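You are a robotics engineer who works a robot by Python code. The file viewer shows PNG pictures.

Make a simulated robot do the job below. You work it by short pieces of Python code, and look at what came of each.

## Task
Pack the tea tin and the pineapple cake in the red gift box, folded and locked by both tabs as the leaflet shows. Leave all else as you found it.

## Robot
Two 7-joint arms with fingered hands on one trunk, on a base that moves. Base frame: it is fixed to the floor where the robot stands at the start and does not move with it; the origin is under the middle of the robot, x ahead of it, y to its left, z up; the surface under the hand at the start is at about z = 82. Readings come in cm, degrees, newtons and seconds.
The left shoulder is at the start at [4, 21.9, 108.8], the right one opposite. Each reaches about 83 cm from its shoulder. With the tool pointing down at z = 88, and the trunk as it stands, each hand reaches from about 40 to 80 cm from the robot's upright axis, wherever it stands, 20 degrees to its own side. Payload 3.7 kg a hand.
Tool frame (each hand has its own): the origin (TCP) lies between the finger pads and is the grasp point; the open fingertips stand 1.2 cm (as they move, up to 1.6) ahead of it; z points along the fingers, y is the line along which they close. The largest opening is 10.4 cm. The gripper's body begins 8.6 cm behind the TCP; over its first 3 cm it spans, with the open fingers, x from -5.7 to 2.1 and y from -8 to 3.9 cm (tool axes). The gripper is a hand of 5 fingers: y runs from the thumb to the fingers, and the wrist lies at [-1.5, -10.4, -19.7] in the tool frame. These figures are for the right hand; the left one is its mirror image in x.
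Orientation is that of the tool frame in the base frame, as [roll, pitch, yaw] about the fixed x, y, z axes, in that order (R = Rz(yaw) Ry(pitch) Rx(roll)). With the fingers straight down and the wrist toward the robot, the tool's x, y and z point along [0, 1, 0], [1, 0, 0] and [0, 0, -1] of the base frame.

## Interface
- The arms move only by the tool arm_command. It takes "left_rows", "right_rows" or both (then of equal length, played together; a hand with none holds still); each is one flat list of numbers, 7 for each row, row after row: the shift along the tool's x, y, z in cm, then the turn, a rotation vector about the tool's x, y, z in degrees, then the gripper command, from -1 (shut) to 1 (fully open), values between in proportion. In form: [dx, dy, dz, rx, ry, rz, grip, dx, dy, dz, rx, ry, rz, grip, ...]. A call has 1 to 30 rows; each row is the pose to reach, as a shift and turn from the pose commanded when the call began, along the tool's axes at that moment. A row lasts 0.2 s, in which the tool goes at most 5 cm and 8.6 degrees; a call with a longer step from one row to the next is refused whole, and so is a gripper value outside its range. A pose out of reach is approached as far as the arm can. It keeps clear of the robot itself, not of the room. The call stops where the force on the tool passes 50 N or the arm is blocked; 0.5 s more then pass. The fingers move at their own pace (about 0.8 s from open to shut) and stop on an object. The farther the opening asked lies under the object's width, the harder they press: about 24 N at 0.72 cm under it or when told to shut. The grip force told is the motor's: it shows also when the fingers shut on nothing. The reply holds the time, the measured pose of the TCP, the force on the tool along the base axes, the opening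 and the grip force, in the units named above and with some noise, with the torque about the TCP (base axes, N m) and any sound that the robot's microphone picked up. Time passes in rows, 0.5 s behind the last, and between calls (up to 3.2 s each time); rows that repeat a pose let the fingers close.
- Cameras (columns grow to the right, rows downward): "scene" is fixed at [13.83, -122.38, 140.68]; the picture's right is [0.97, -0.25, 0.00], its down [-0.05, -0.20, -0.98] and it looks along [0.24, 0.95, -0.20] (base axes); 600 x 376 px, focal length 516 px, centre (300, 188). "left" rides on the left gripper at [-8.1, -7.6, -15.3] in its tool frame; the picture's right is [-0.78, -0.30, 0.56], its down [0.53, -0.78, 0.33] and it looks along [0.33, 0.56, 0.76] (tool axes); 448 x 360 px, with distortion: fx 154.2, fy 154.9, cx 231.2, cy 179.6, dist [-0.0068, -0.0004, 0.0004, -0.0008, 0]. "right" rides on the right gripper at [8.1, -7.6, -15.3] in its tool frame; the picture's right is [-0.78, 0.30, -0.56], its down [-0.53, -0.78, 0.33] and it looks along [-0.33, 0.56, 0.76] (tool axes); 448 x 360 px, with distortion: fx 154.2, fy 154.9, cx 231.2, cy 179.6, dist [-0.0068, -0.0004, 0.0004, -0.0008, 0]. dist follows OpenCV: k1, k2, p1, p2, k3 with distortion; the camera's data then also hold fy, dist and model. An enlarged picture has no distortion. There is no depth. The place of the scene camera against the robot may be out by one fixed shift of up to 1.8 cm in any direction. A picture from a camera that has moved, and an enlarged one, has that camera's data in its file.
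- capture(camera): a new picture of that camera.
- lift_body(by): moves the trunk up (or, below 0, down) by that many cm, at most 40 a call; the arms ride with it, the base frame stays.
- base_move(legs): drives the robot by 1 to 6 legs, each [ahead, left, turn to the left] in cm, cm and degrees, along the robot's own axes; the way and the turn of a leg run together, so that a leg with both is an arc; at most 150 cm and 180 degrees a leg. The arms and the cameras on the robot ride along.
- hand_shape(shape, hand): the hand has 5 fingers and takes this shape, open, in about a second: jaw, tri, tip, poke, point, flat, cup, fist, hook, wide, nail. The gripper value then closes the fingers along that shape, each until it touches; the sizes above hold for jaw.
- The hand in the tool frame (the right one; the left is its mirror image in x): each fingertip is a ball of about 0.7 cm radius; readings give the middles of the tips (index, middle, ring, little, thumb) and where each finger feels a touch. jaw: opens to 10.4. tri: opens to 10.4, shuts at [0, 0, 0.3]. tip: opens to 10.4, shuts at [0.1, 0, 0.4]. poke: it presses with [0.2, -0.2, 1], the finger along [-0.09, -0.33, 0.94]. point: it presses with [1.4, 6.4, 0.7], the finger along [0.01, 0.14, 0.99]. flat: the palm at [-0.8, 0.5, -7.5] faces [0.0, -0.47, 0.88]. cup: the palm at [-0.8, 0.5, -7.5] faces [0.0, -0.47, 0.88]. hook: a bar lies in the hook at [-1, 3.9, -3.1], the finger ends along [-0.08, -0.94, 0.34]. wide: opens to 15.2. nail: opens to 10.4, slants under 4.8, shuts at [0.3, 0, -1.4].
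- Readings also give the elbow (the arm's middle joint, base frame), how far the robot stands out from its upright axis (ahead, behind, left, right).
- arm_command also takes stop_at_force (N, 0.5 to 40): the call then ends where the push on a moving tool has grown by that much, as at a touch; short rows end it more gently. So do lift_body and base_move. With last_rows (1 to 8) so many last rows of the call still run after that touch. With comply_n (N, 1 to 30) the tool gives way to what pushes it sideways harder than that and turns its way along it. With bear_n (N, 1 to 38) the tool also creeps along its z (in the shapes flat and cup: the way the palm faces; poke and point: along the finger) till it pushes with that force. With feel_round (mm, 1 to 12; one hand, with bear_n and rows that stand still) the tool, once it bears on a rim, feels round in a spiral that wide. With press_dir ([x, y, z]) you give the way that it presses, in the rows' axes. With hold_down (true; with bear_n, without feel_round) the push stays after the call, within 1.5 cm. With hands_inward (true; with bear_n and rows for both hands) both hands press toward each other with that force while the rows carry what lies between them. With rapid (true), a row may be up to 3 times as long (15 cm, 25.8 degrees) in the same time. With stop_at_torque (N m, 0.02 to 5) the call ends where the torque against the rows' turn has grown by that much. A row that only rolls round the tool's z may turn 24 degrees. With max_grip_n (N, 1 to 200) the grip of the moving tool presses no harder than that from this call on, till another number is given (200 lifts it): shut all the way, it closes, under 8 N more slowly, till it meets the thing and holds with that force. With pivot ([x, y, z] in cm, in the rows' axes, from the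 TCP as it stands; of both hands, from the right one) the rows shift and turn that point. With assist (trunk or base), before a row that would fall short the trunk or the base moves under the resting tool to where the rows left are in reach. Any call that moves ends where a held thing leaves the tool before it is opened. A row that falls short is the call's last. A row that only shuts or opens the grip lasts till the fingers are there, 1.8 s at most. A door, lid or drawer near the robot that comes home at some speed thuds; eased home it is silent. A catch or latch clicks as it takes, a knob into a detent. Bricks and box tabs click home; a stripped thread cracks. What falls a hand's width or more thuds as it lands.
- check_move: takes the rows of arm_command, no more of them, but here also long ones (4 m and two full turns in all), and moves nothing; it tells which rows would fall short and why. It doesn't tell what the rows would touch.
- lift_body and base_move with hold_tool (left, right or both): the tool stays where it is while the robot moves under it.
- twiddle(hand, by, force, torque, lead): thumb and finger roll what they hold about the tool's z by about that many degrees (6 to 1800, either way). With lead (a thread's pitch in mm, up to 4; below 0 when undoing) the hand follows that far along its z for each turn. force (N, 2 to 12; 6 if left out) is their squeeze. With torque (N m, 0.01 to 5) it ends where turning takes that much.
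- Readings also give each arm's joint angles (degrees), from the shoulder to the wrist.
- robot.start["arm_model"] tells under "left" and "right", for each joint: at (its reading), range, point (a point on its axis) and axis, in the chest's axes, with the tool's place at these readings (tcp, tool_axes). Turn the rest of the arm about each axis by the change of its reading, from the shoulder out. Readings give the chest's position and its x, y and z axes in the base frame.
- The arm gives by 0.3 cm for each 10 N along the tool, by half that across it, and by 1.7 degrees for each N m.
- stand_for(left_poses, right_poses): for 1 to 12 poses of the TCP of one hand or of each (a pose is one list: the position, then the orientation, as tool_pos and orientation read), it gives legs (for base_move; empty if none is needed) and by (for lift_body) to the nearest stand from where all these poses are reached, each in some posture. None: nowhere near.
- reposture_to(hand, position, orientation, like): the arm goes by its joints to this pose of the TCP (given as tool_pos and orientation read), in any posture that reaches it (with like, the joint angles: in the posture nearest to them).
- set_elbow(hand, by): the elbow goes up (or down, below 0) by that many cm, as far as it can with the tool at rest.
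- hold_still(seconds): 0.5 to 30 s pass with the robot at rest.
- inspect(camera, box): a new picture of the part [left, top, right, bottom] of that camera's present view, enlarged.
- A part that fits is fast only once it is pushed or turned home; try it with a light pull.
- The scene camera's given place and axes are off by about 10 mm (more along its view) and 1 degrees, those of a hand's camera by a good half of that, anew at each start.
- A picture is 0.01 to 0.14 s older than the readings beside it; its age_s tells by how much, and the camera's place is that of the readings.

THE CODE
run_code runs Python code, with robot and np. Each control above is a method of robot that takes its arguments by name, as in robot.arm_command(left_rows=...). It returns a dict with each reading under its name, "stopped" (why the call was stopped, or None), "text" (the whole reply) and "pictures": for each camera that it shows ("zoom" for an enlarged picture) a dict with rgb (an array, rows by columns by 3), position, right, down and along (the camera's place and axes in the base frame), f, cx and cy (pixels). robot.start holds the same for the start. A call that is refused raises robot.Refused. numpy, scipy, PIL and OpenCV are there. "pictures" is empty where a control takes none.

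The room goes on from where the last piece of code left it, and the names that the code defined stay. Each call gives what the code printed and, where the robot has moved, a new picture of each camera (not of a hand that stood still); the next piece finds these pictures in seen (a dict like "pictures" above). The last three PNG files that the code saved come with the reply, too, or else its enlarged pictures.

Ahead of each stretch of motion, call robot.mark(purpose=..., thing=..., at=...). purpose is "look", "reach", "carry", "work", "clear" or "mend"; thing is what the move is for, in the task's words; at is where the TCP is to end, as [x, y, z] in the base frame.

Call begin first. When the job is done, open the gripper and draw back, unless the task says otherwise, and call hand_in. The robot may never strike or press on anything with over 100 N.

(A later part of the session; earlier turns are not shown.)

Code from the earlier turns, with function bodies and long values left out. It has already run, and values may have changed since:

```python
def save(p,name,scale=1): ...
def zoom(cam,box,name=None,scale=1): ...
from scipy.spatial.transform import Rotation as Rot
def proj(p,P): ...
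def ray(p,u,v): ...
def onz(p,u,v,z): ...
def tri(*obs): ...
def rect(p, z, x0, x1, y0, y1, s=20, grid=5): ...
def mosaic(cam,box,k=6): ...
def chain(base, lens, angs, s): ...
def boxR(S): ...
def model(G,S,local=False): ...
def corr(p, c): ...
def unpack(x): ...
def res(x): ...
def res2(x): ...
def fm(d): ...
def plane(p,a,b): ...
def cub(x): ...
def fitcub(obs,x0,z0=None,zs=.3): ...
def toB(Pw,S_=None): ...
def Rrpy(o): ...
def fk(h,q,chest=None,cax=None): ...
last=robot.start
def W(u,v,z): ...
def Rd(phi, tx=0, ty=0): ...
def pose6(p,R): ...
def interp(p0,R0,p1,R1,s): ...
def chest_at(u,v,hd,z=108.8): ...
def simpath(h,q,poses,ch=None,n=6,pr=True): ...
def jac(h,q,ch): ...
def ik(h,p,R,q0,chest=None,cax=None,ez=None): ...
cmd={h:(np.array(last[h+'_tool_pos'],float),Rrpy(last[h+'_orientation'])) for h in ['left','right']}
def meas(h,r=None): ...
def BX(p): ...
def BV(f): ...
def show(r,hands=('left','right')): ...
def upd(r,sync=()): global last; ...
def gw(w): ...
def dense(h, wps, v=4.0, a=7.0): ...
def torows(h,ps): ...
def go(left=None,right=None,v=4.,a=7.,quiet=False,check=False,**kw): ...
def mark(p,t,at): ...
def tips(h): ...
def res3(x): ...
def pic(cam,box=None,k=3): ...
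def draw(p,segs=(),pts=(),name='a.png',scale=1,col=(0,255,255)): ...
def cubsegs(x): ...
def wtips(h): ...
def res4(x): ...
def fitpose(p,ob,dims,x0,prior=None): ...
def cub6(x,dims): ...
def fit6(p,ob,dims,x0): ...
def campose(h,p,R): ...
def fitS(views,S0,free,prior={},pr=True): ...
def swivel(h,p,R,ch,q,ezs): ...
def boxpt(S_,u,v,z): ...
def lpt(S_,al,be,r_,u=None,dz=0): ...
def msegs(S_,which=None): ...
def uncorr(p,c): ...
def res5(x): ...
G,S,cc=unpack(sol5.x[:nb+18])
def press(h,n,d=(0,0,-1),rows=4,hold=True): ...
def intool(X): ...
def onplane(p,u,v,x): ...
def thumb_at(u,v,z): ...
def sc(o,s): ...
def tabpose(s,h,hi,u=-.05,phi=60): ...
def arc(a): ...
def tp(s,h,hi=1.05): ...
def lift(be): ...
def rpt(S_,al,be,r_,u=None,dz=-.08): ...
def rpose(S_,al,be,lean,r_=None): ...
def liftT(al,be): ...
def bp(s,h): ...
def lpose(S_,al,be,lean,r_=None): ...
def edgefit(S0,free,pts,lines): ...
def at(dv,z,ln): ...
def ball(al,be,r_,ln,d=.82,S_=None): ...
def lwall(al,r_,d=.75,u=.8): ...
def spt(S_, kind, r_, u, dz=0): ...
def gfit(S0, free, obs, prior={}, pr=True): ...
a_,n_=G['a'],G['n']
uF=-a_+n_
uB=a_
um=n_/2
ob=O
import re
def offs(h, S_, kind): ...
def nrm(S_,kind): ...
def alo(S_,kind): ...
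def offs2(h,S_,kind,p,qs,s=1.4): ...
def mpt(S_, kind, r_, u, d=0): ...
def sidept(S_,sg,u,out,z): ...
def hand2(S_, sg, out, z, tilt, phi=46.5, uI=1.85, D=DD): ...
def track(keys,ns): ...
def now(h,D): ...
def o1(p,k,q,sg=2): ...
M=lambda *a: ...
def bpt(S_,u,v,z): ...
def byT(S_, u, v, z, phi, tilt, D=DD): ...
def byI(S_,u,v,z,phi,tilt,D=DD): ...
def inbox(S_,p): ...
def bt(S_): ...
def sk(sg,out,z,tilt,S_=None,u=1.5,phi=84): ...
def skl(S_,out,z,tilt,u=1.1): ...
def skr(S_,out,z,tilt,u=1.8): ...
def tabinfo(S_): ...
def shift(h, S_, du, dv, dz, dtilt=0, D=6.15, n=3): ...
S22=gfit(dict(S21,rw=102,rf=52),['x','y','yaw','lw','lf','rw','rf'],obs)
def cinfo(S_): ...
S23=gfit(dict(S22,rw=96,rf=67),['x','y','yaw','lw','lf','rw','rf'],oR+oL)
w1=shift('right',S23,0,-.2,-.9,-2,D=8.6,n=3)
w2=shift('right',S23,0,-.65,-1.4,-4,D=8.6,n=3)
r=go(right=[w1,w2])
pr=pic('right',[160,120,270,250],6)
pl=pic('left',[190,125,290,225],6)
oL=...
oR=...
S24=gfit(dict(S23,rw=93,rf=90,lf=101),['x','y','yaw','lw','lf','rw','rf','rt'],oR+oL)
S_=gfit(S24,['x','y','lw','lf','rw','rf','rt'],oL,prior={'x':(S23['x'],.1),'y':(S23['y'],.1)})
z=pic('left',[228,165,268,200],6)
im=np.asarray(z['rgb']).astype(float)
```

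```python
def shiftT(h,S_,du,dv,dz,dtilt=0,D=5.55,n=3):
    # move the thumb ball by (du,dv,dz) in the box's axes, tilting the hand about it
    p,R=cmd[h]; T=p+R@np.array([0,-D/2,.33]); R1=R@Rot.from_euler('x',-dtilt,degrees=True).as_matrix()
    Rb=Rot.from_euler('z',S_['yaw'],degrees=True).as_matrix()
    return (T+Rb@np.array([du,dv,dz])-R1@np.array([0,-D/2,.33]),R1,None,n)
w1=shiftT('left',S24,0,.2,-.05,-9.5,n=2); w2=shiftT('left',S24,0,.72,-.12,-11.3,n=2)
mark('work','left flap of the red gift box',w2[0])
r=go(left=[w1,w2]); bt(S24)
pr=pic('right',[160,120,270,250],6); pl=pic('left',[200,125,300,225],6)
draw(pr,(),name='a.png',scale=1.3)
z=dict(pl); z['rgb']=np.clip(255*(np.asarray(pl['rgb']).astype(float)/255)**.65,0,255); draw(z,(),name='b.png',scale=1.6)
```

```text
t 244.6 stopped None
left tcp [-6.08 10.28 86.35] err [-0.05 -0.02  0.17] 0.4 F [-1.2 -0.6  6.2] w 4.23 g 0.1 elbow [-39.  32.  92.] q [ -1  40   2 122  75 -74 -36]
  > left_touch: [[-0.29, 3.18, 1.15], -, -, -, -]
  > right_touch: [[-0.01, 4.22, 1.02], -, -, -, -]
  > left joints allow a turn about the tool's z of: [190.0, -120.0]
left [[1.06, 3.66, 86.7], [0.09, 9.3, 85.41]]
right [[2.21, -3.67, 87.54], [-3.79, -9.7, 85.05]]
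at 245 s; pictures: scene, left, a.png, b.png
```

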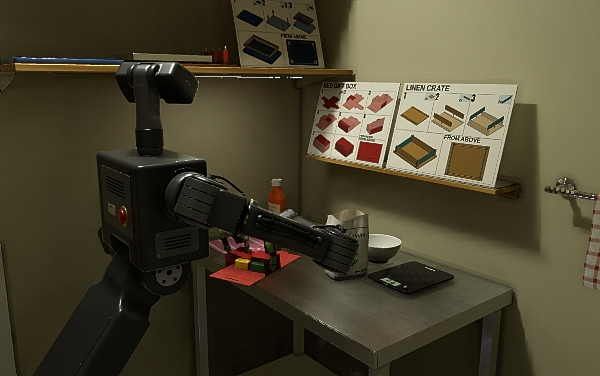

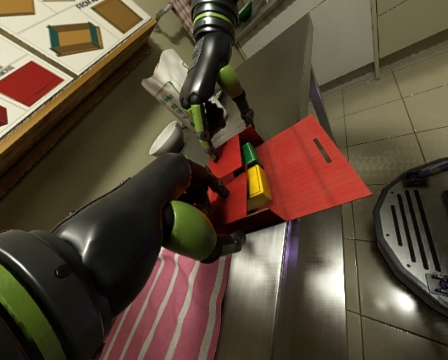

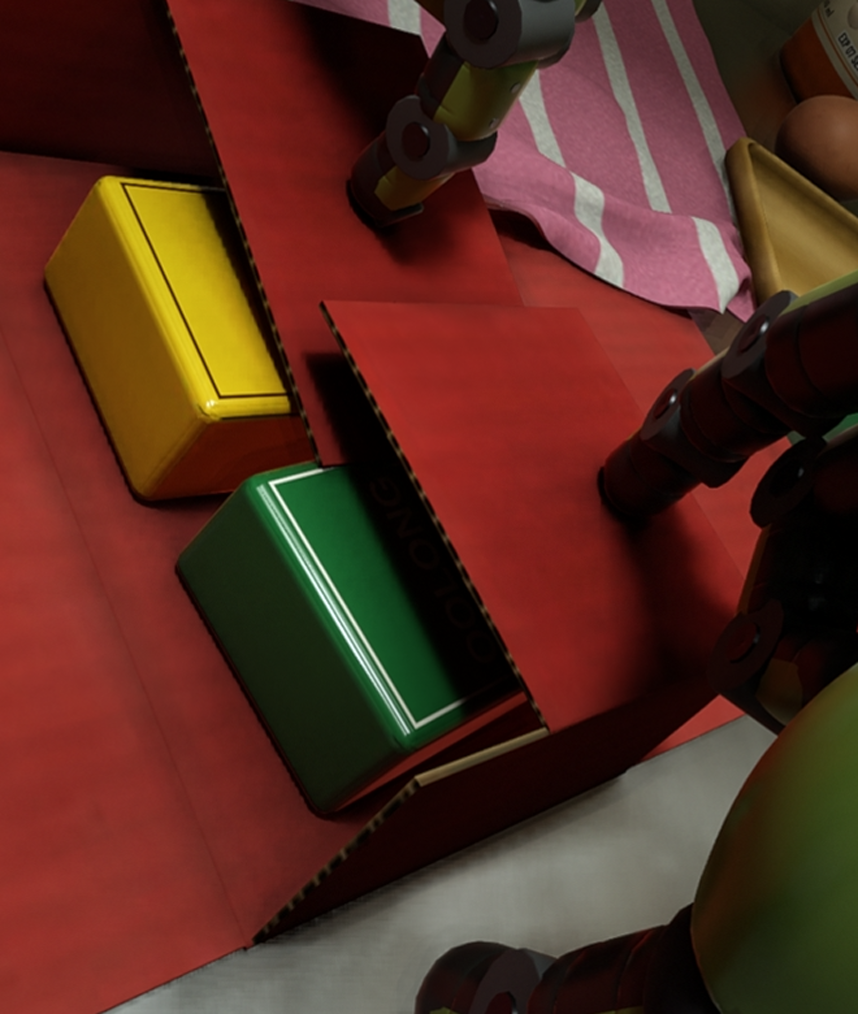

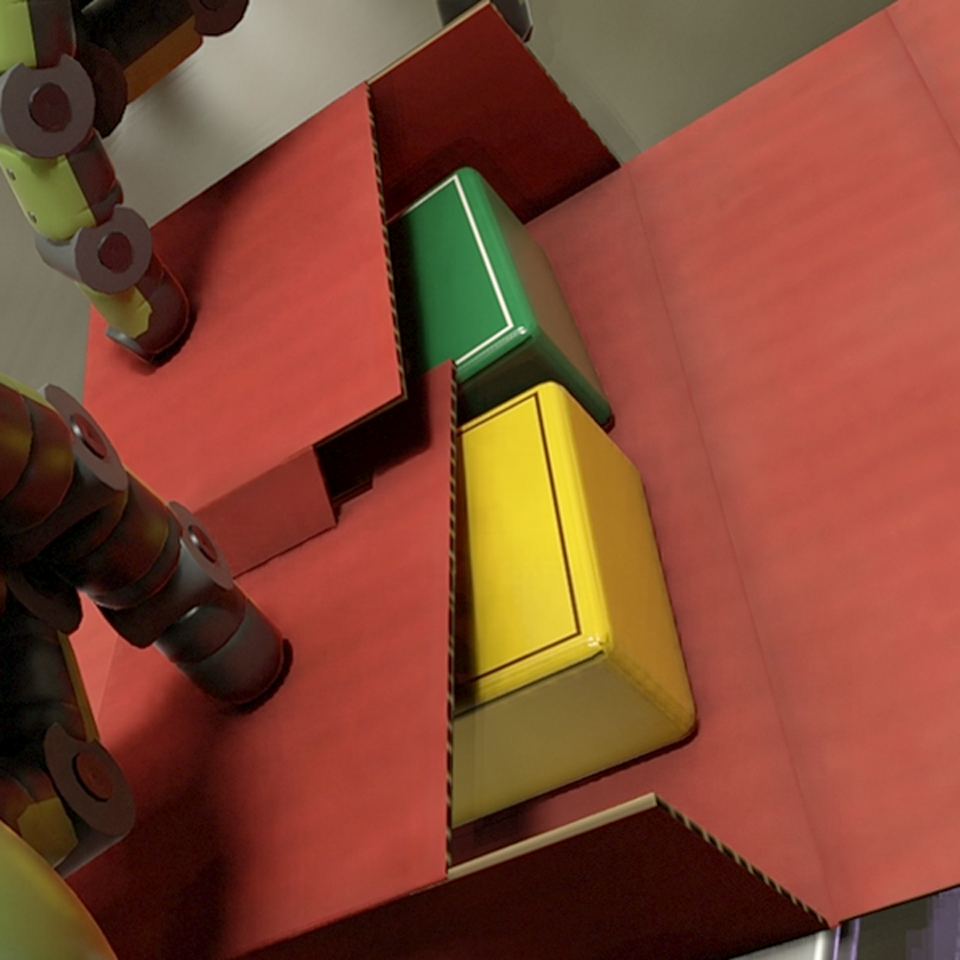

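```python
oL=[ob(pl,'FFR',(621,165),1.6),ob(pl,M('LW',0,-a_),(831,924),1.6),ob(pl,M('LW',G['hl'],-a_),(655,798),1.6),ob(pl,M('L',0,uF,.0),(450,874),1.6),ob(pl,M('L',G['ll'],uF,-.08),(451,360),1.6),ob(pl,M('RW',G['hr'],-a_),(488,1),1.6),ob(pl,M('R',0,uF,-.08),(365,82),1.6),ob(pl,M('R',G['lr'],uF,-.08),(402,396),1.6),ob(pl,M('RT',G['tl'],um-G['rtt'],-.08),(336,526),1.6),ob(pl,M('RT',0,um-G['rtb'],-.08),(313,446),1.6),ob(pl,M('L',G['ls0'],um-G['lsw'],-.08),(373,488),1.6)]
oR=[ob(pr,M('L',G['ll'],uF),(320,466),1.3),ob(pr,M('R',G['lr'],uF),(322,303),1.3),ob(pr,M('R',0,uF),(547,732),1.3),ob(pr,M('RW',G['hr'],-a_),(417,782),1.3),ob(pr,M('R',G['lr'],uB,-.08),(580,309),1.3),ob(pr,M('L',0,uB,-.08),(419,36),1.3,3),ob(pr,M('RW',0,-a_),(255,942),1.3)]
S25=gfit(S24,['x','y','yaw','lw','lf','rw','rf','rt'],oR+oL); tabinfo(S25); cinfo(S25)
S_=gfit(S25,['x','y','lw','lf','rw','rf','rt'],oL,prior={'x':(S23['x'],.1),'y':(S23['y'],.1)}); tabinfo(S_); cinfo(S_)
print(mpt(S25,'L',G['ll'],um)[2], inbox(S25,mpt(S25,'L',G['ll'],um)))
for nm,q in (('tin front-left top',(459,378)),('cake front-right top',(546,383))): print(nm,inbox(S25,onz(pl,q[0]/1.6,q[1]/1.6,84.75)).round(2))
```

```text
x=37.50 y=33.84 yaw=45.35 lw=85.46 lf=104.02 rw=96.34 rf=84.66 rt=58.55 | centre [-4.19  3.96 82.2 ] turn 21.9 [-0.1, -1.5, -0.4, 2.2, -2.0, 0.1, -0.2, 0.0, -2.3, 0.7, -0.5, 0.7, -0.9, -1.3, -1.1, 1.9, -2.3, -2.0, -0.1, -0.6, 0.9, -1.0, -0.0, 0.6, 0.6, 2.8, 1.1, 1.4, -0.4, -1.9, -1.7, -1.3, -0.6, 0.4, -1.0, 0.8]
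hinge along left flap 7.35 above it 1.25; tip along left flap 6.94 above it 0.17; slot 7.35..7.81
L index r 4.28 d 0.73; L thumb r 3.41 d 1.40; R index r 3.36 d 0.75; R thumb r 2.69 d 2.44; 
x=37.45 y=33.88 lw=86.15 lf=103.19 rw=94.75 rf=87.05 rt=53.90 | centre [-4.22  4.03 82.2 ] turn 21.9 [-0.6, 2.8, -1.4, 0.2, 0.3, -0.1, 1.1, -0.5, -0.2, 0.3, 0.4, 1.7, 1.0, 0.3, 1.2, -1.7, -0.7, -0.6, 1.0, 0.4, -1.1, 0.7, 0.4, -0.6]
hinge along left flap 7.45 above it 1.15; tip along left flap 6.96 above it 0.10; slot 7.35..7.81
L index r 4.30 d 0.71; L thumb r 3.38 d 1.36; R index r 3.41 d 0.79; R thumb r 2.75 d 2.44; 
85.11543929774199 [ 1.23206311 -1.44032024 85.1154393 ]
tin front-left top [-1.86 -1.54 84.75]
cake front-right top [-3.31 -0.46 84.75]
at 245 s; pictures: none, as the robot has not moved
```

```python
cmd['left']=(cmd['left'][0],cmd['left'][1])
def byTI(S_,uT,vT,zT,vI,zI,phi):
    dh=abs(vI-vT)/abs(np.sin(np.radians(phi))); D=np.hypot(dh,zI-zT)
    return byT(S_,uT,vT,zT,phi,np.degrees(np.arctan2(zI-zT,dh)),D)
K=[now('left',5.6),byTI(S25,0.05,9.0,85.4,3.35,87.1,-80),byTI(S25,0.0,9.25,85.4,1.95,87.05,-80)]
print([round(k[2],2) for k in K])
WL=track(K,[1,1]); WL[0]=(*WL[0][:2],None,1); WL[1]=(*WL[1][:2],gw(8.0-1.4),3)
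# keep the thumb outside the wall: the hand's middle stays where the final opening needs it
I,R,D=byTI(S25,0.0,9.75,85.4,1.95,87.05,-80); print(D); WL[1]=(I-R@np.array([0,D/2,.33]),R,gw(D-1.4),3)
mark('mend','right tab of the red gift box',WL[-1][0])
r=go(left=WL); bt(S25); print(last['left_fingertips'])
pl=pic('left',[190,125,290,225],6)
z=dict(pl); z['rgb']=np.clip(255*(np.asarray(pl['rgb']).astype(float)/255)**.65,0,255); draw(z,msegs(S25),name='b.png',scale=1.6)
pr=pic('right',[160,120,270,250],6); draw(pr,(),name='a.png',scale=1.3)
```

```text
[5.6, np.float64(5.98), np.float64(7.59)]
8.090370131150454
t 245.7 stopped None
left tcp [-5.7   9.75 86.46] err [ 0.06  0.04 -0.09] 0.3 F [ 0.2 -0.8 -0.4] w 6.77 g 0.0 elbow [-38.  32.  92.] q [  2  40   0 123  72 -75 -32]
  > right_touch: [[-0.15, 4.19, 1.0], -, -, -, -]
  > left joints allow a turn about the tool's z of: [190.0, -110.0]
left [[1.42, 2.03, 86.83], [0.09, 9.79, 85.39]]
right [[2.23, -3.81, 87.45], [-3.68, -9.69, 85.05]]
[[-0.03, 3.95, 0.46], [0.9, -0.43, -4.63], [2.46, -0.68, -5.51], [3.63, -0.81, -6.2], [0.02, -4.05, 0.23]]
at 246 s; pictures: scene, left, b.png, a.png
```

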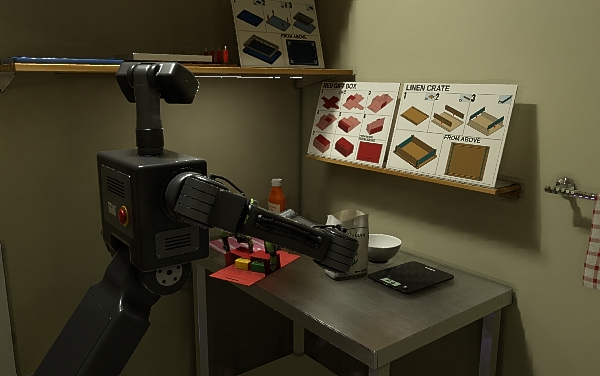

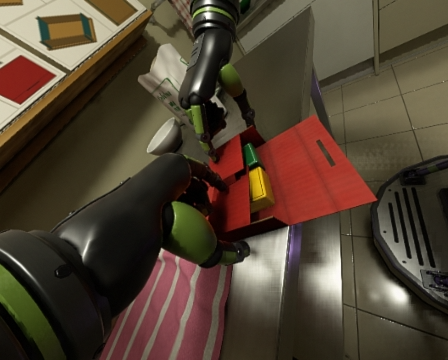

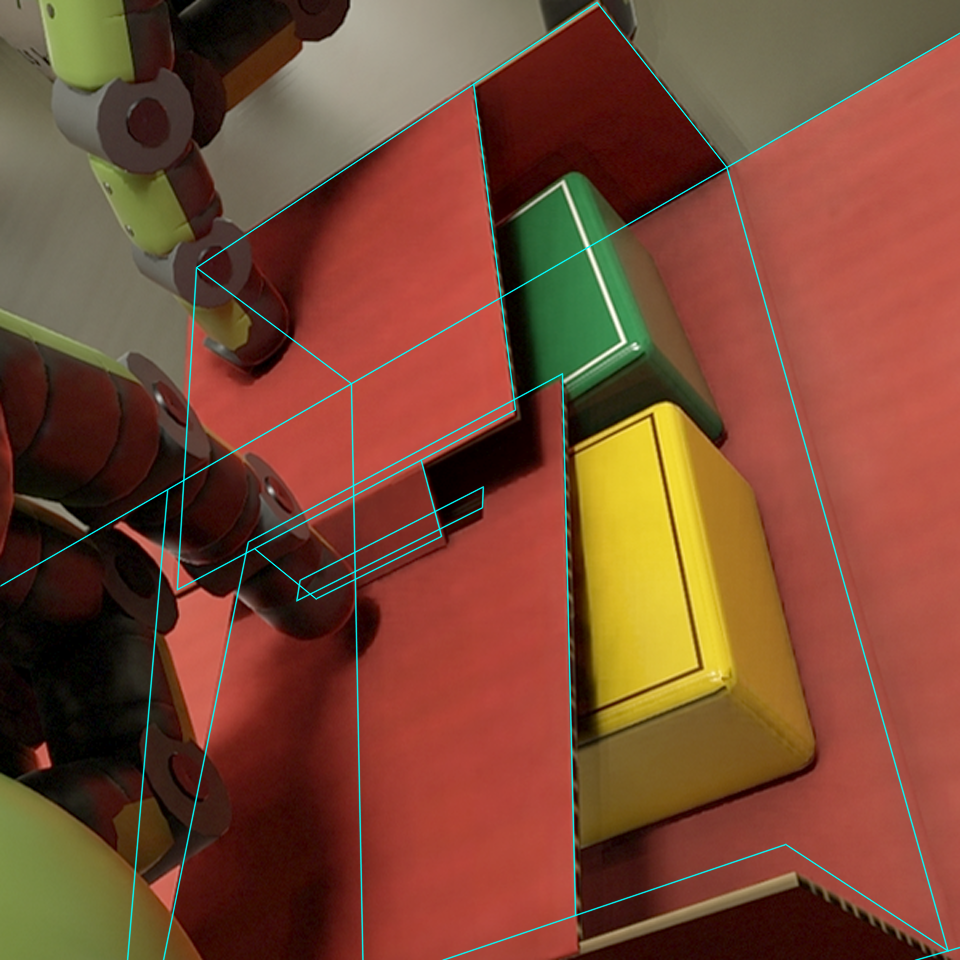

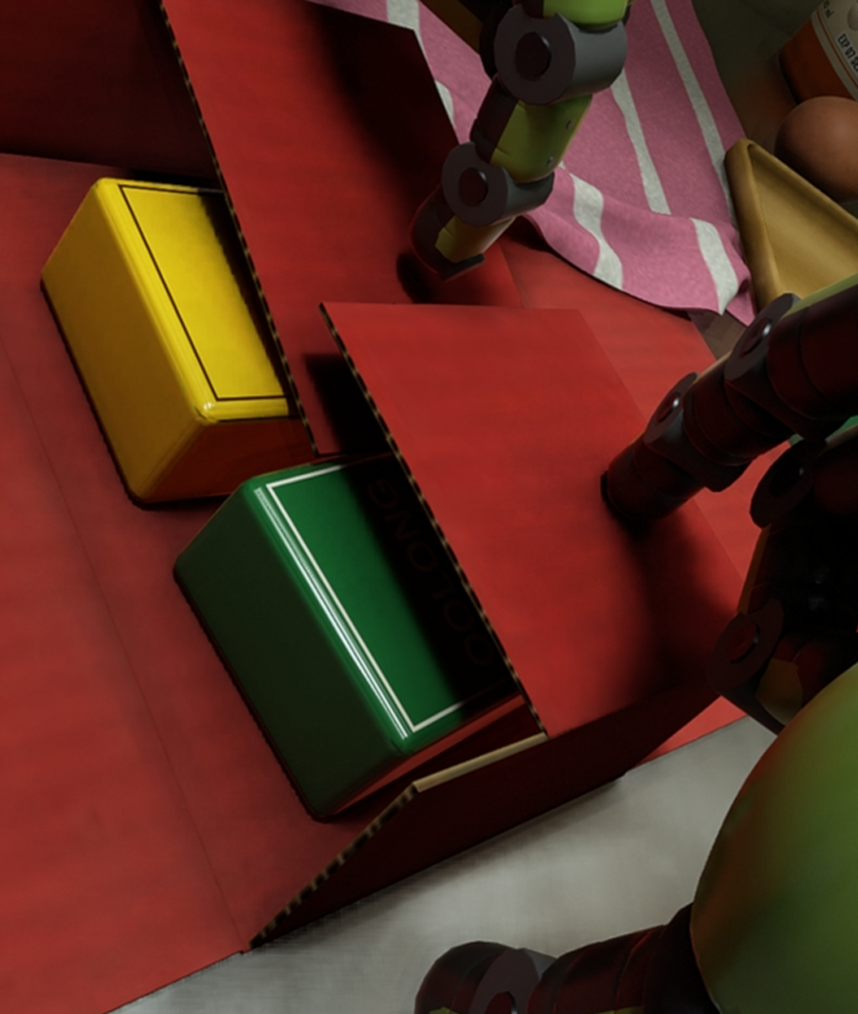

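```python
wl=shift('left',S25,0,-.9,.15,0,D=8.0,n=3); wr=shift('right',S25,0,-.35,0,0,D=8.8,n=3)
mark('work','right tab of the red gift box',wl[0])
r=go(left=[wl],right=[wr]); bt(S25); print([l for l in r['text'].split('\n') if 'sound' in l.lower() or 'click' in l.lower()])
pl=pic('left',[190,125,290,225],6)
z=dict(pl); z['rgb']=np.clip(255*(np.asarray(pl['rgb']).astype(float)/255)**.65,0,255); draw(z,(),name='b.png',scale=1.6)
pr=pic('right',[160,120,270,250],6); draw(pr,(),name='a.png',scale=1.3)
```

```text
t 246.8 stopped None
left tcp [-5.4   8.91 86.57] err [ 0.03  0.04 -0.13] 0.3 F [-1.1 -0.4  0.2] w 6.78 g 0.1 elbow [-37.  31.  92.] q [  3  39  -2 123  71 -75 -31]
right tcp [-2.27 -3.01 86.61] err [-0.08 -0.02 -0.03] 0.2 F [-0.3  0.3  0.1] w 6.95 g 0.1 elbow [-14. -46. 104.] q [  64   30  -86  109 -131   37 -159]
  > right_touch: [[0.01, 4.1, 0.97], -, -, -, -]
  > left joints allow a turn about the tool's z of: [190.0, -110.0]
  > right joints allow a turn about the tool's z of: [40.0, -10.0]
left [[1.38, 1.14, 86.95], [0.06, 8.9, 85.5]]
right [[2.13, -4.19, 87.5], [-3.69, -10.11, 85.03]]
[]
at 247 s; pictures: scene, right, left, b.png, a.png
```

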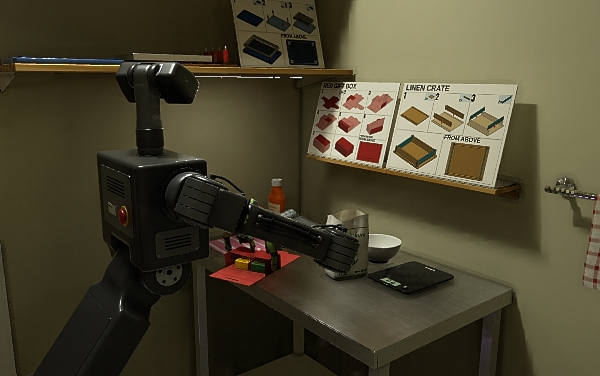

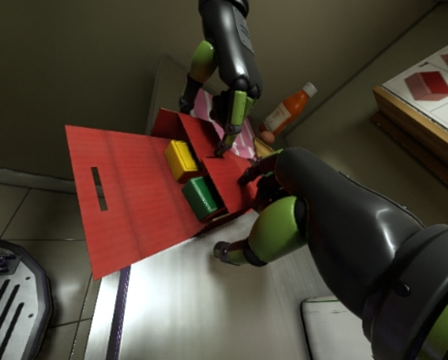

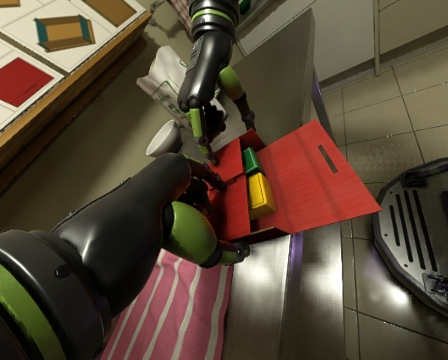

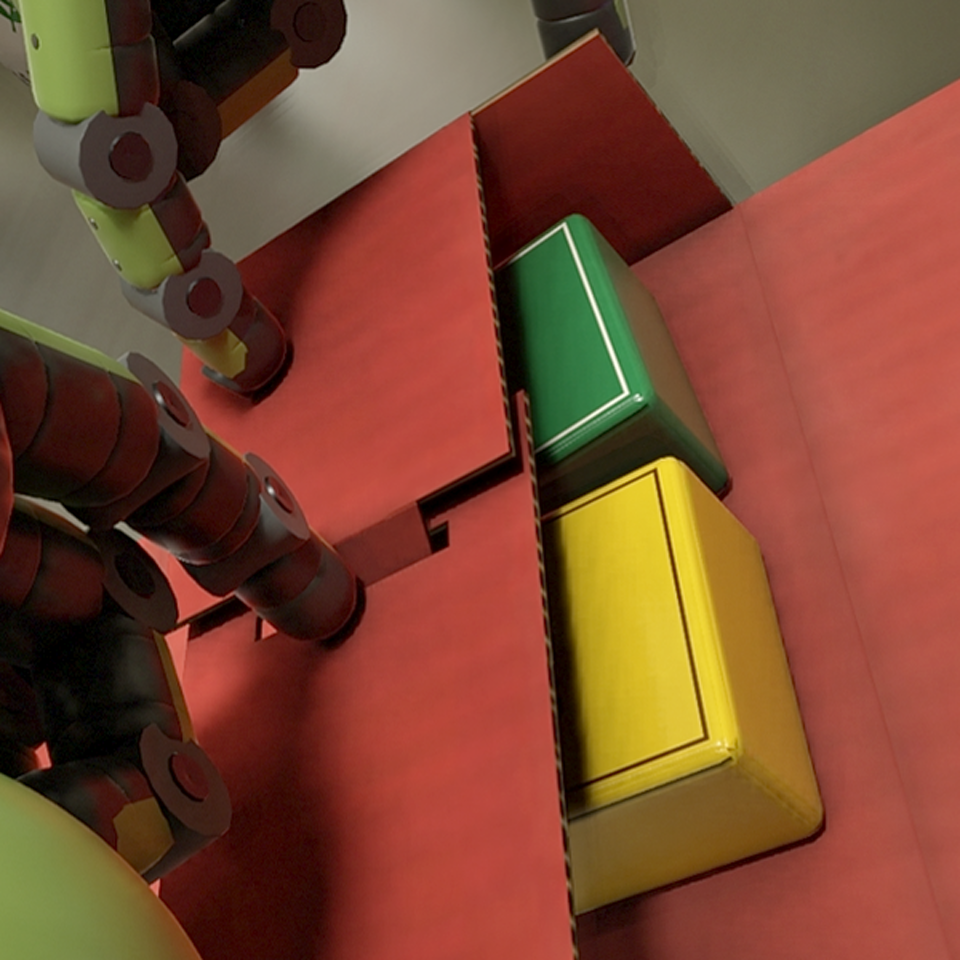

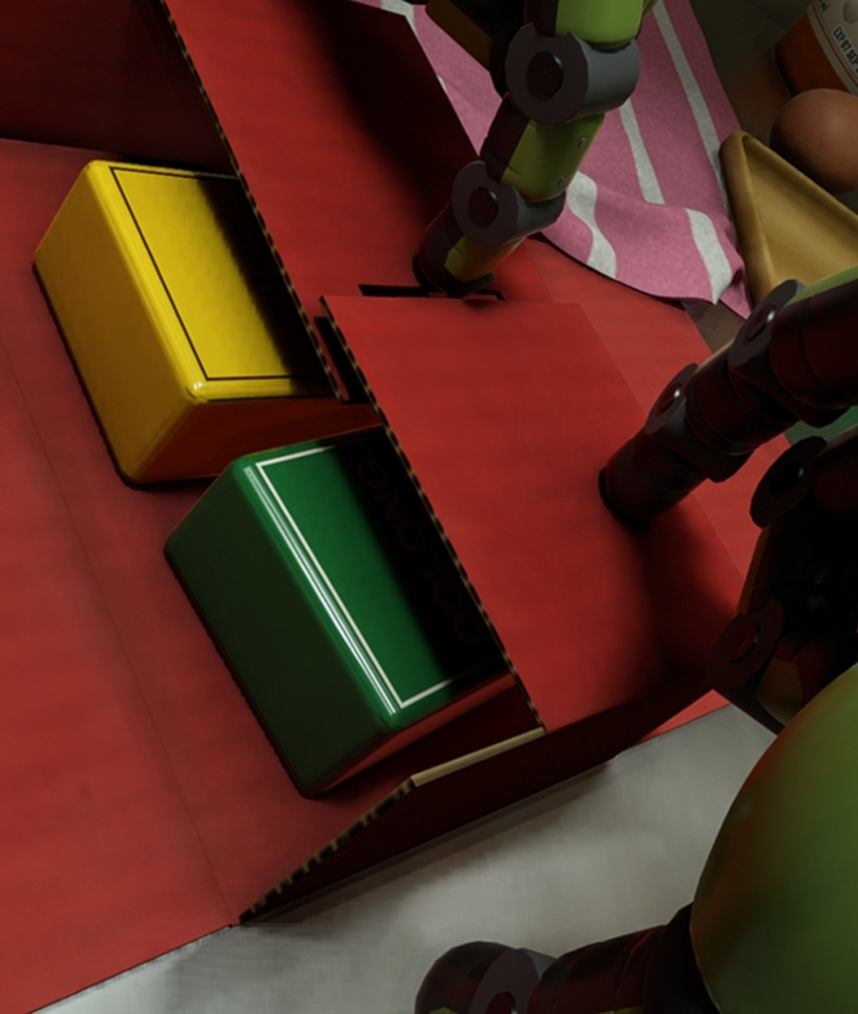

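```python
def snd(r): print('SOUND',{k:v for k,v in r.items() if 'sound' in k.lower() or 'hear' in k.lower() or 'micro' in k.lower()},[l for l in r['text'].split('\n') if re.search('sound|click|thud|heard|crack',l.lower())])
wl=shiftT('left',S25,0,-.38,0,10,D=8.0,n=4)
mark('work','right tab of the red gift box',wl[0])
r=go(left=[wl]); bt(S25); snd(r)
pl=pic('left',[190,135,290,235],6)
z=dict(pl); z['rgb']=np.clip(255*(np.asarray(pl['rgb']).astype(float)/255)**.65,0,255); draw(z,(),name='b.png',scale=1.6)
pr=pic('right',[160,110,270,240],6); draw(pr,(),name='a.png',scale=1.3)
zs=pic('scene',[220,245,290,285],6); draw(zs,(),name='c.png',scale=2.3)
```

```text
t 248.0 stopped None
left tcp [-5.43  8.74 87.34] err [-0.01  0.   -0.01] 0.1 F [-1.4  0.8 -0.1] w 6.83 g 0.1 elbow [-40.  30.  91.] q [ -3  37   5 122  78 -69 -40]
  > left_touch: [-, -, -, -, [-0.04, -3.49, 0.55]]
  > right_touch: [[-0.1, 4.14, 1.02], -, -, -, -]
  > left joints allow a turn about the tool's z of: [180.0, -120.0]
  > heard: click
left [[1.27, 1.11, 88.37], [-0.04, 8.66, 85.52]]
right [[2.24, -4.27, 87.5], [-3.69, -10.12, 85.04]]
SOUND {'heard': 'click'} ['heard: click']
at 248 s; pictures: scene, right, left, b.png, a.png, c.png
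```

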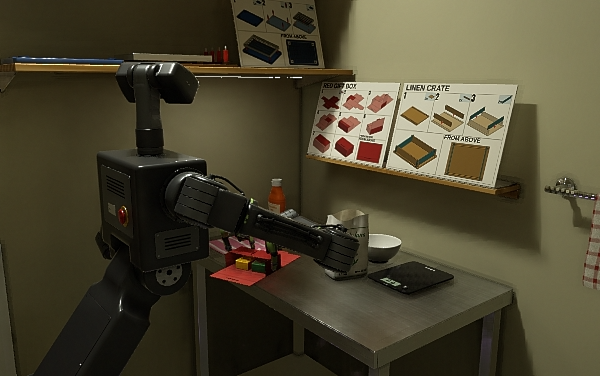

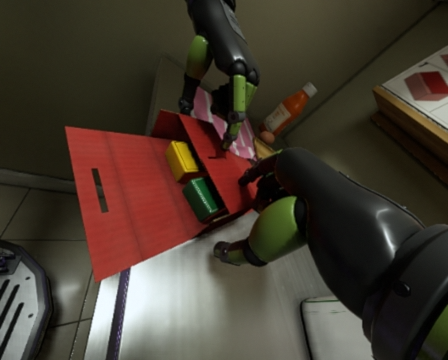

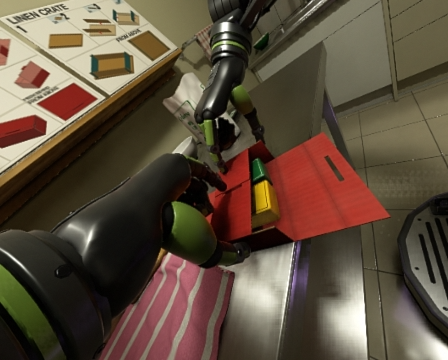

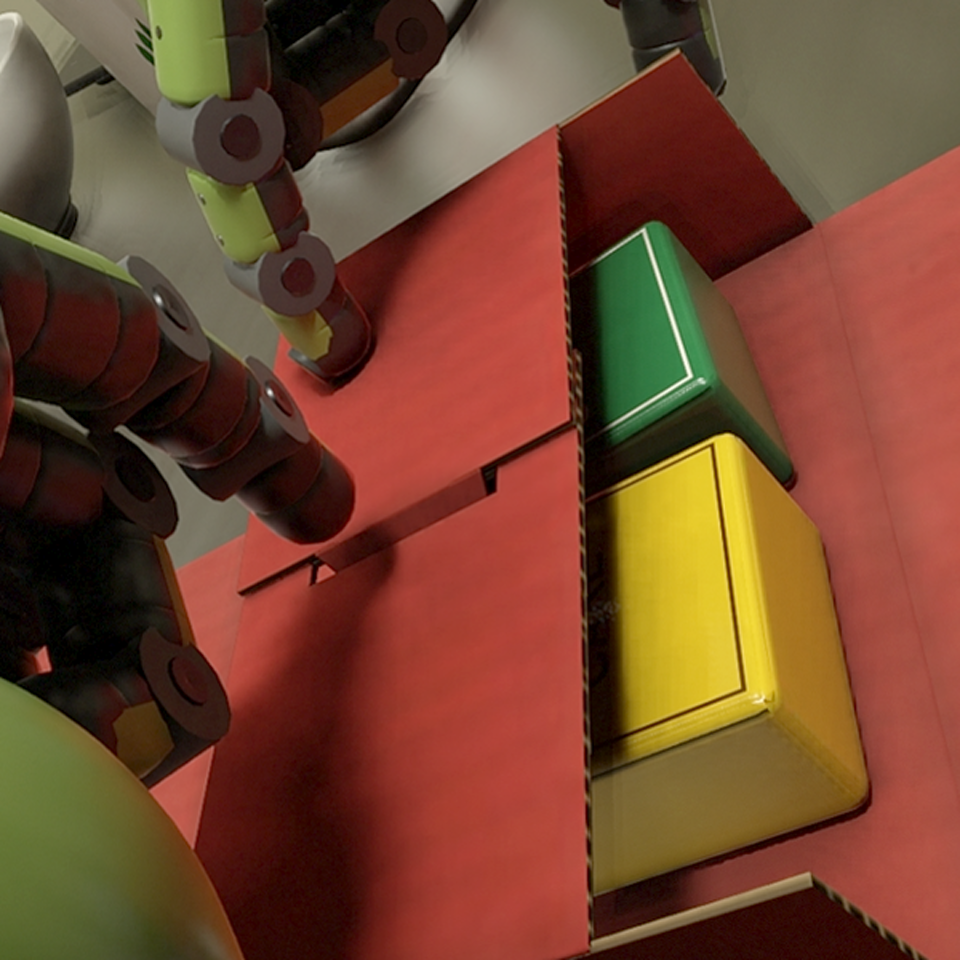

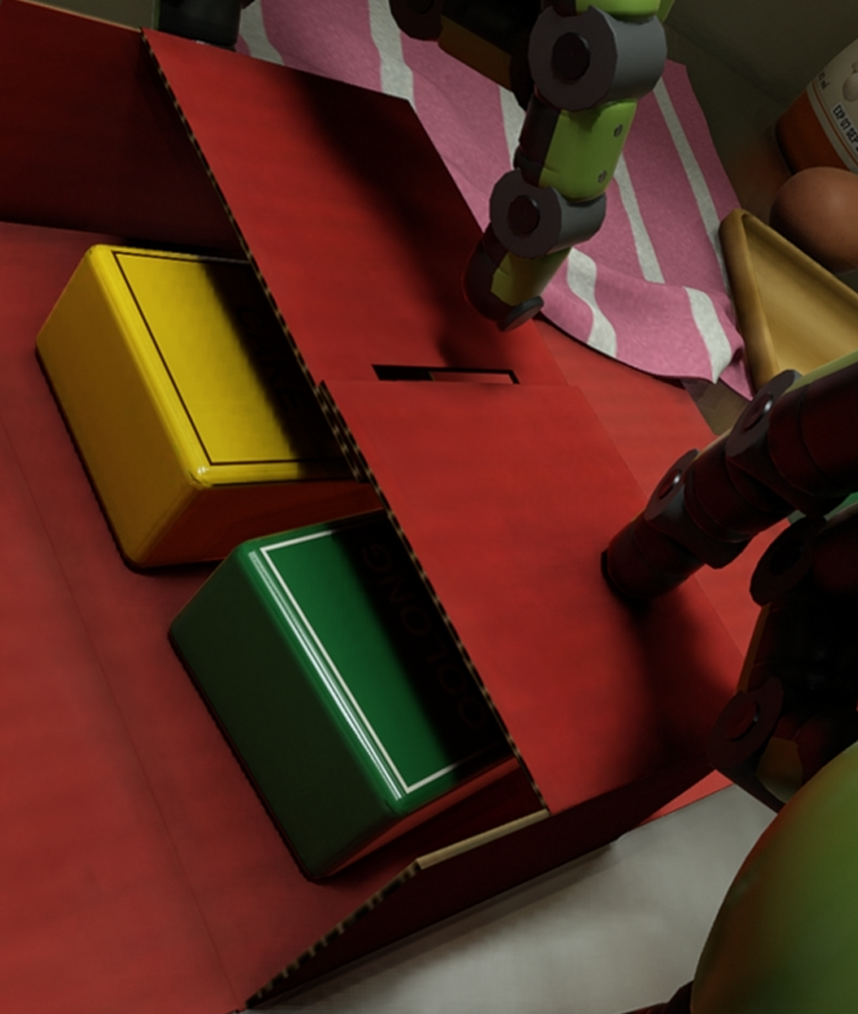

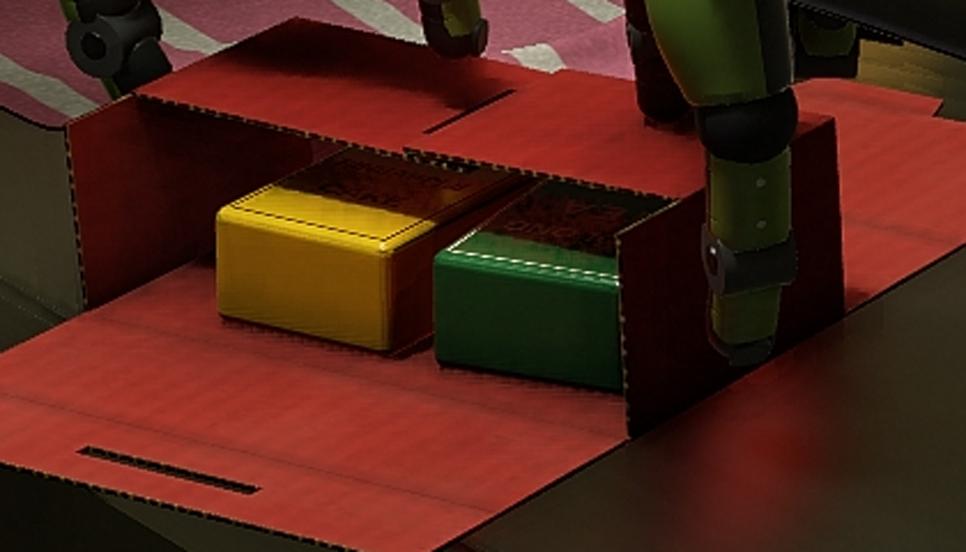

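```python
import linecache
def src(f):
    try:
        c=f.__code__
        lines=linecache.cache[c.co_filename][2]
        i=c.co_firstlineno-1
        out=[lines[i]]
        for l in lines[i+1:]:
            if l.strip() and not l.startswith((' ','\t')): break
            out.append(l)
        print(''.join(x if x.endswith('\n') else x+'\n' for x in out))
    except Exception as e: print('??',f,e)
for f in [W,BX,BV,Rd,go,gw,press,mark,upd,show,snd,tips,wtips,inbox,bpt,bt,byT,byI,byTI,now,track,shift,shiftT,pic,save,draw,msegs,model,gfit,ob,o1,M,meas]:
    src(f)
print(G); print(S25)
```

```text
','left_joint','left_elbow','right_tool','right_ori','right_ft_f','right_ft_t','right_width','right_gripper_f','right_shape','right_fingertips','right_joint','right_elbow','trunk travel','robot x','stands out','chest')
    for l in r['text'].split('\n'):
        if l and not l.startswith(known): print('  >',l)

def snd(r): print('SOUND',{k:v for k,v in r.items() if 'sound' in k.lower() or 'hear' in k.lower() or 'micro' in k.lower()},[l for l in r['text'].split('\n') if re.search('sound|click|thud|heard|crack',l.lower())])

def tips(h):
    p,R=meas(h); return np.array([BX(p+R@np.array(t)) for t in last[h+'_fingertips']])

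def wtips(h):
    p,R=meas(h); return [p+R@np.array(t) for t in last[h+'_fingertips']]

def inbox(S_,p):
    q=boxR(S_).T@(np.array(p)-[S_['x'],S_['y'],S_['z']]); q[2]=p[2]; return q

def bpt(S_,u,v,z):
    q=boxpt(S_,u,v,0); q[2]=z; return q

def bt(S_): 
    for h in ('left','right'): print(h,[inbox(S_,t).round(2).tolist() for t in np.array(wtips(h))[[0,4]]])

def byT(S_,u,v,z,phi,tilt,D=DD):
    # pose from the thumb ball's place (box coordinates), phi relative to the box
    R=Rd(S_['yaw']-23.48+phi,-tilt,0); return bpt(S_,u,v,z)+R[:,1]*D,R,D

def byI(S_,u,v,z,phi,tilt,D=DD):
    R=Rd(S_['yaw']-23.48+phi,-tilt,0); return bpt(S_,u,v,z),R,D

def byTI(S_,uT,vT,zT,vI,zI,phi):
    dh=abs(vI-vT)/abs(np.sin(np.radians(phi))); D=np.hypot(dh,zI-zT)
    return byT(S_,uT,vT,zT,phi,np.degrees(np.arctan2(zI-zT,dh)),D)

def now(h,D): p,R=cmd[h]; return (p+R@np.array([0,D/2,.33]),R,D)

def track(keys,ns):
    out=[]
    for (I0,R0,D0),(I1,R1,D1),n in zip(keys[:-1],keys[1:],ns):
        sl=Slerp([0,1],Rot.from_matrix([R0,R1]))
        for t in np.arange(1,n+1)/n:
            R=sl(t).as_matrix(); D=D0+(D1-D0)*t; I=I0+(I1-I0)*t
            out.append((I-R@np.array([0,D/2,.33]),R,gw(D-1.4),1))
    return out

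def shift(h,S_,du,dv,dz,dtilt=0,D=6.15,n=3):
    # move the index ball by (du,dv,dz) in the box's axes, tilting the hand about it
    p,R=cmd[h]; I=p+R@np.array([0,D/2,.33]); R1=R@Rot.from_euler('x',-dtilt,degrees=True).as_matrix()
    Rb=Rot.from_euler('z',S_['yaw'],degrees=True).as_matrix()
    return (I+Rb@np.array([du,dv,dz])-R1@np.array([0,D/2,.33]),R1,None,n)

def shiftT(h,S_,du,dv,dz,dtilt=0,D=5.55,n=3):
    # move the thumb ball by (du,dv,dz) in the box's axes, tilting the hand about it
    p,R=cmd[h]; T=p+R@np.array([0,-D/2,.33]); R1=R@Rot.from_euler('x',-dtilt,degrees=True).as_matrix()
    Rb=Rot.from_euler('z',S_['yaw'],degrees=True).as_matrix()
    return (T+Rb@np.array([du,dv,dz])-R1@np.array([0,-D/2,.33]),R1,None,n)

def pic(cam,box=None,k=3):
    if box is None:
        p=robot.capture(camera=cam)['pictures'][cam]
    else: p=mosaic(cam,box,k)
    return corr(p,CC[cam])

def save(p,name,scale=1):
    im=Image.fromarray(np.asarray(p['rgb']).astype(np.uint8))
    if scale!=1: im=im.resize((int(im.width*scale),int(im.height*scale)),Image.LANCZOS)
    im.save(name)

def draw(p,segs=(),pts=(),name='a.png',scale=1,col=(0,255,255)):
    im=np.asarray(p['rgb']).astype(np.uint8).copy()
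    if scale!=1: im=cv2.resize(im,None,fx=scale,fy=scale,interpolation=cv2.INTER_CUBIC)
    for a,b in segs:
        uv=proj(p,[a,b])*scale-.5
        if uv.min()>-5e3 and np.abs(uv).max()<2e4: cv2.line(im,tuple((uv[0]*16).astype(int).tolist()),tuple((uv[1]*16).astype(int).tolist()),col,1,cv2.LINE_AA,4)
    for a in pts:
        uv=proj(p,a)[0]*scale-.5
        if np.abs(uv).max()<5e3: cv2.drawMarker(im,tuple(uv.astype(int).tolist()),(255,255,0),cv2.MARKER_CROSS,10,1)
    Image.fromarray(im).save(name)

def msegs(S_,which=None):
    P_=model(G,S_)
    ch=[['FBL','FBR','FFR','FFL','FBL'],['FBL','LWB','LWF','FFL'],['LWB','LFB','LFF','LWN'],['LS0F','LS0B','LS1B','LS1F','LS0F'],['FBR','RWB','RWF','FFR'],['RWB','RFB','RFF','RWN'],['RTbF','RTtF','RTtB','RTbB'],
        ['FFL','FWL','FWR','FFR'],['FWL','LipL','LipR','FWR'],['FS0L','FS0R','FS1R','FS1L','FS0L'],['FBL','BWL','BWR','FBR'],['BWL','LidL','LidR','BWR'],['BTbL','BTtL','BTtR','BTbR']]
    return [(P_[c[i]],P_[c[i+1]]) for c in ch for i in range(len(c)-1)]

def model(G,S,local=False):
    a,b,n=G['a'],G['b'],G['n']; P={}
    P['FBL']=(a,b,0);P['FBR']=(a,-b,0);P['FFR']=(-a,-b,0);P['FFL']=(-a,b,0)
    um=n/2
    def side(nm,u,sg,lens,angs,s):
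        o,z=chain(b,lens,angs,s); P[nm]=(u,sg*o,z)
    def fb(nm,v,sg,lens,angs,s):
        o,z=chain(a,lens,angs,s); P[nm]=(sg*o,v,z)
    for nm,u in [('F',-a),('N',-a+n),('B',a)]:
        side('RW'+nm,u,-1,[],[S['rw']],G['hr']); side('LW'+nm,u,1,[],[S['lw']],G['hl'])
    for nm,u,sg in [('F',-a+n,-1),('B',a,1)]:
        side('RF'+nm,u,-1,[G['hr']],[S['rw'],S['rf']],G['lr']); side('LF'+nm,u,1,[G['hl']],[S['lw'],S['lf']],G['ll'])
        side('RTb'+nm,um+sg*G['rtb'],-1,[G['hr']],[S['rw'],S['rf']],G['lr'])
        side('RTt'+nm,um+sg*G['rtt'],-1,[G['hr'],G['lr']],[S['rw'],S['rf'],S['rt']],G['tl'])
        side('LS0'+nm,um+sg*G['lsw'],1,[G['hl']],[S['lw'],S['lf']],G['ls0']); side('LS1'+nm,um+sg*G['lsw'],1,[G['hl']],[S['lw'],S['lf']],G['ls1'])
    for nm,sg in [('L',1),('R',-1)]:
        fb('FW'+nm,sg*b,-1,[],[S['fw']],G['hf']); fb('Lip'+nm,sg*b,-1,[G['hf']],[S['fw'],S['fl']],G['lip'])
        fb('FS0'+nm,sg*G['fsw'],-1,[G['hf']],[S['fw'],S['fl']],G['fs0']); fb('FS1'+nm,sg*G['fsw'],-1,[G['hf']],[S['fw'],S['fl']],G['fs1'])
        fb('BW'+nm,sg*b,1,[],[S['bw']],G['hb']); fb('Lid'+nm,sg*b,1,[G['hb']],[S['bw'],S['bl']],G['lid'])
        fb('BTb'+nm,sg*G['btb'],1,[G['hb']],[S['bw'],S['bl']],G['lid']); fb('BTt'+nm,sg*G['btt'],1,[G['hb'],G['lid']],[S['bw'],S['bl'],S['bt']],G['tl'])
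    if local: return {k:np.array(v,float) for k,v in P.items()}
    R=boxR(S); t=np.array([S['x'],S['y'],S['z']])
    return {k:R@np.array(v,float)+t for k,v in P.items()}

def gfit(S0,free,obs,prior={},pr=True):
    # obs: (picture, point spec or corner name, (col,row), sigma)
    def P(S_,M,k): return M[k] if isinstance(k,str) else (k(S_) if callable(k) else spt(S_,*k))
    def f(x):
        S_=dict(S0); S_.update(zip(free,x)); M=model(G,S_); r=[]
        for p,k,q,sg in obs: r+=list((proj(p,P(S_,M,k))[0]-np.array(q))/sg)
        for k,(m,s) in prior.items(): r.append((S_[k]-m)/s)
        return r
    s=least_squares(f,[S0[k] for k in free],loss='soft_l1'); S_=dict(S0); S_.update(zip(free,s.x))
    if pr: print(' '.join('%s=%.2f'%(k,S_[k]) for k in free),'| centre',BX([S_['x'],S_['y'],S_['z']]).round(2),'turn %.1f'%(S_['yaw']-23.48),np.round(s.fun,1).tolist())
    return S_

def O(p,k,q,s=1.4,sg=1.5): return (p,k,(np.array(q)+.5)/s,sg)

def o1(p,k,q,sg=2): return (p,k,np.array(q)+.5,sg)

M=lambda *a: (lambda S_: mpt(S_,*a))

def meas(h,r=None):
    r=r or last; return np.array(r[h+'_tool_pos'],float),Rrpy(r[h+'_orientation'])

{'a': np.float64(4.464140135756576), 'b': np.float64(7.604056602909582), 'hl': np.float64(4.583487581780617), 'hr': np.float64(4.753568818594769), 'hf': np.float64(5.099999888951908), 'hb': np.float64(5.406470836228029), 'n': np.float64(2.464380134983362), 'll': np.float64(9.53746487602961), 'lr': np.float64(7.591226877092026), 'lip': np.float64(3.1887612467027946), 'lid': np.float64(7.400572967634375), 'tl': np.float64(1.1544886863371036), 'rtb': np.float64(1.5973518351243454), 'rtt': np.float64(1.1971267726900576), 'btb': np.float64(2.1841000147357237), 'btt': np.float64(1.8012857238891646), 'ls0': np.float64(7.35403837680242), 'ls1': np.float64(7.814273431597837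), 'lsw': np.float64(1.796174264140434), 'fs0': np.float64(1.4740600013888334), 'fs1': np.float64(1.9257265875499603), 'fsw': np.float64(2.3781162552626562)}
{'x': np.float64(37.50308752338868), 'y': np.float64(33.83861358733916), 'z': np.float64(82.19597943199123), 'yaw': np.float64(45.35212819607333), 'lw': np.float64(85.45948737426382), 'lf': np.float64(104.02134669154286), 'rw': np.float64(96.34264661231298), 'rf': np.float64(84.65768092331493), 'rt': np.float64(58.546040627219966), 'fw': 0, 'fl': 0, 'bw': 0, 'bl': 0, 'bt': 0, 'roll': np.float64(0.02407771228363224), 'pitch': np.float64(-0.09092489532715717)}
at 248 s; pictures: none, as the robot has not moved
```

```python
for f in [W,BX,BV,Rd,go,gw,press,mark,upd,mpt,mosaic]:
    src(f)
ps=pic('scene'); pl=pic('left'); pr_=pic('right')
save(ps,'s.png',2); save(pl,'l.png',2.5); save(pr_,'r.png',2.5)
```

```text
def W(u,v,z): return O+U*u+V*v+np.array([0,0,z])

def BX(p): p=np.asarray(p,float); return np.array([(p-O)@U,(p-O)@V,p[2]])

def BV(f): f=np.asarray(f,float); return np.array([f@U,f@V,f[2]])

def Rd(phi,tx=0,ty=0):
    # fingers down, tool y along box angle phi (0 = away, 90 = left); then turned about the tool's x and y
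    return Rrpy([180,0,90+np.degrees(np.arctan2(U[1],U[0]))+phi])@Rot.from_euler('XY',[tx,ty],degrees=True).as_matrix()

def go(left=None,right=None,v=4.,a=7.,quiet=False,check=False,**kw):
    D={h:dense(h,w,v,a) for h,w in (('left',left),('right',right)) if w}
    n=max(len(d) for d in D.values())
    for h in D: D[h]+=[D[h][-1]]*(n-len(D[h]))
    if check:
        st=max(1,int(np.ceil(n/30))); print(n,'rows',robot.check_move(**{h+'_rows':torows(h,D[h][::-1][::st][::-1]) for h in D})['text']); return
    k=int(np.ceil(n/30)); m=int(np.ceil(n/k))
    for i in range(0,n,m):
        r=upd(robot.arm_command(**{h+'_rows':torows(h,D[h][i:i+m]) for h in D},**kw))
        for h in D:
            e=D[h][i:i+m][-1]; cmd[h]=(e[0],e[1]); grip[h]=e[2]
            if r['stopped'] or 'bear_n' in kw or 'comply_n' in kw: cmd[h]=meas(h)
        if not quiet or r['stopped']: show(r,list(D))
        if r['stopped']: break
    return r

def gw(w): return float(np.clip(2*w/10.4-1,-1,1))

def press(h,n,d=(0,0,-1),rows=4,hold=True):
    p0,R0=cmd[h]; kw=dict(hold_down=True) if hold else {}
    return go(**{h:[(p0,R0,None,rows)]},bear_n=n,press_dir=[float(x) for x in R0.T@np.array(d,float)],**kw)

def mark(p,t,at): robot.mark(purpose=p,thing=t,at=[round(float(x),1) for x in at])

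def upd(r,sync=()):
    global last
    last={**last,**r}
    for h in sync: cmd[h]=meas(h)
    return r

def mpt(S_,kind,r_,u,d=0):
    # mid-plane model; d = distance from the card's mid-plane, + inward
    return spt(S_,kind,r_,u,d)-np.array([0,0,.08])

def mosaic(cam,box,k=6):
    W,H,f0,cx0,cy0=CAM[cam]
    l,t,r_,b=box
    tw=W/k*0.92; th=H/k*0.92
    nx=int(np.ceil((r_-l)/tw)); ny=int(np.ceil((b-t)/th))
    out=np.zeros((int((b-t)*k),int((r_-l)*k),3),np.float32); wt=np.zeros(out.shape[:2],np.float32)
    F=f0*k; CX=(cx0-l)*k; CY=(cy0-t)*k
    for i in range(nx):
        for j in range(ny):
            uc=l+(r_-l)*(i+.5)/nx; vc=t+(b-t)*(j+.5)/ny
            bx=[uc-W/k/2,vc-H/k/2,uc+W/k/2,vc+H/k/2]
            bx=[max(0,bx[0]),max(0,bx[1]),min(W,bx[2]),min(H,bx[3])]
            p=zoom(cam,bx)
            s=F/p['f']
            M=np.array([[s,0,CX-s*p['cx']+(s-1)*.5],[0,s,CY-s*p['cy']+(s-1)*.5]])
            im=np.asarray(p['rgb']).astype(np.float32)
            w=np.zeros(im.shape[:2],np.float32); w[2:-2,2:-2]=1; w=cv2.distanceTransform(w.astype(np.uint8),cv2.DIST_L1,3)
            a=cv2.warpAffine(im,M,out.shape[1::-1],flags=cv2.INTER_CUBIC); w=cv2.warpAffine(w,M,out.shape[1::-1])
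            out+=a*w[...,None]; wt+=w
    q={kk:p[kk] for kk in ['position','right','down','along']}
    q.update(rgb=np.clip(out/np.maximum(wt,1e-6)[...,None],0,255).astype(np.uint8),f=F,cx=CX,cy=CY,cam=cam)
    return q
at 248 s; pictures: s.png, l.png, r.png
```

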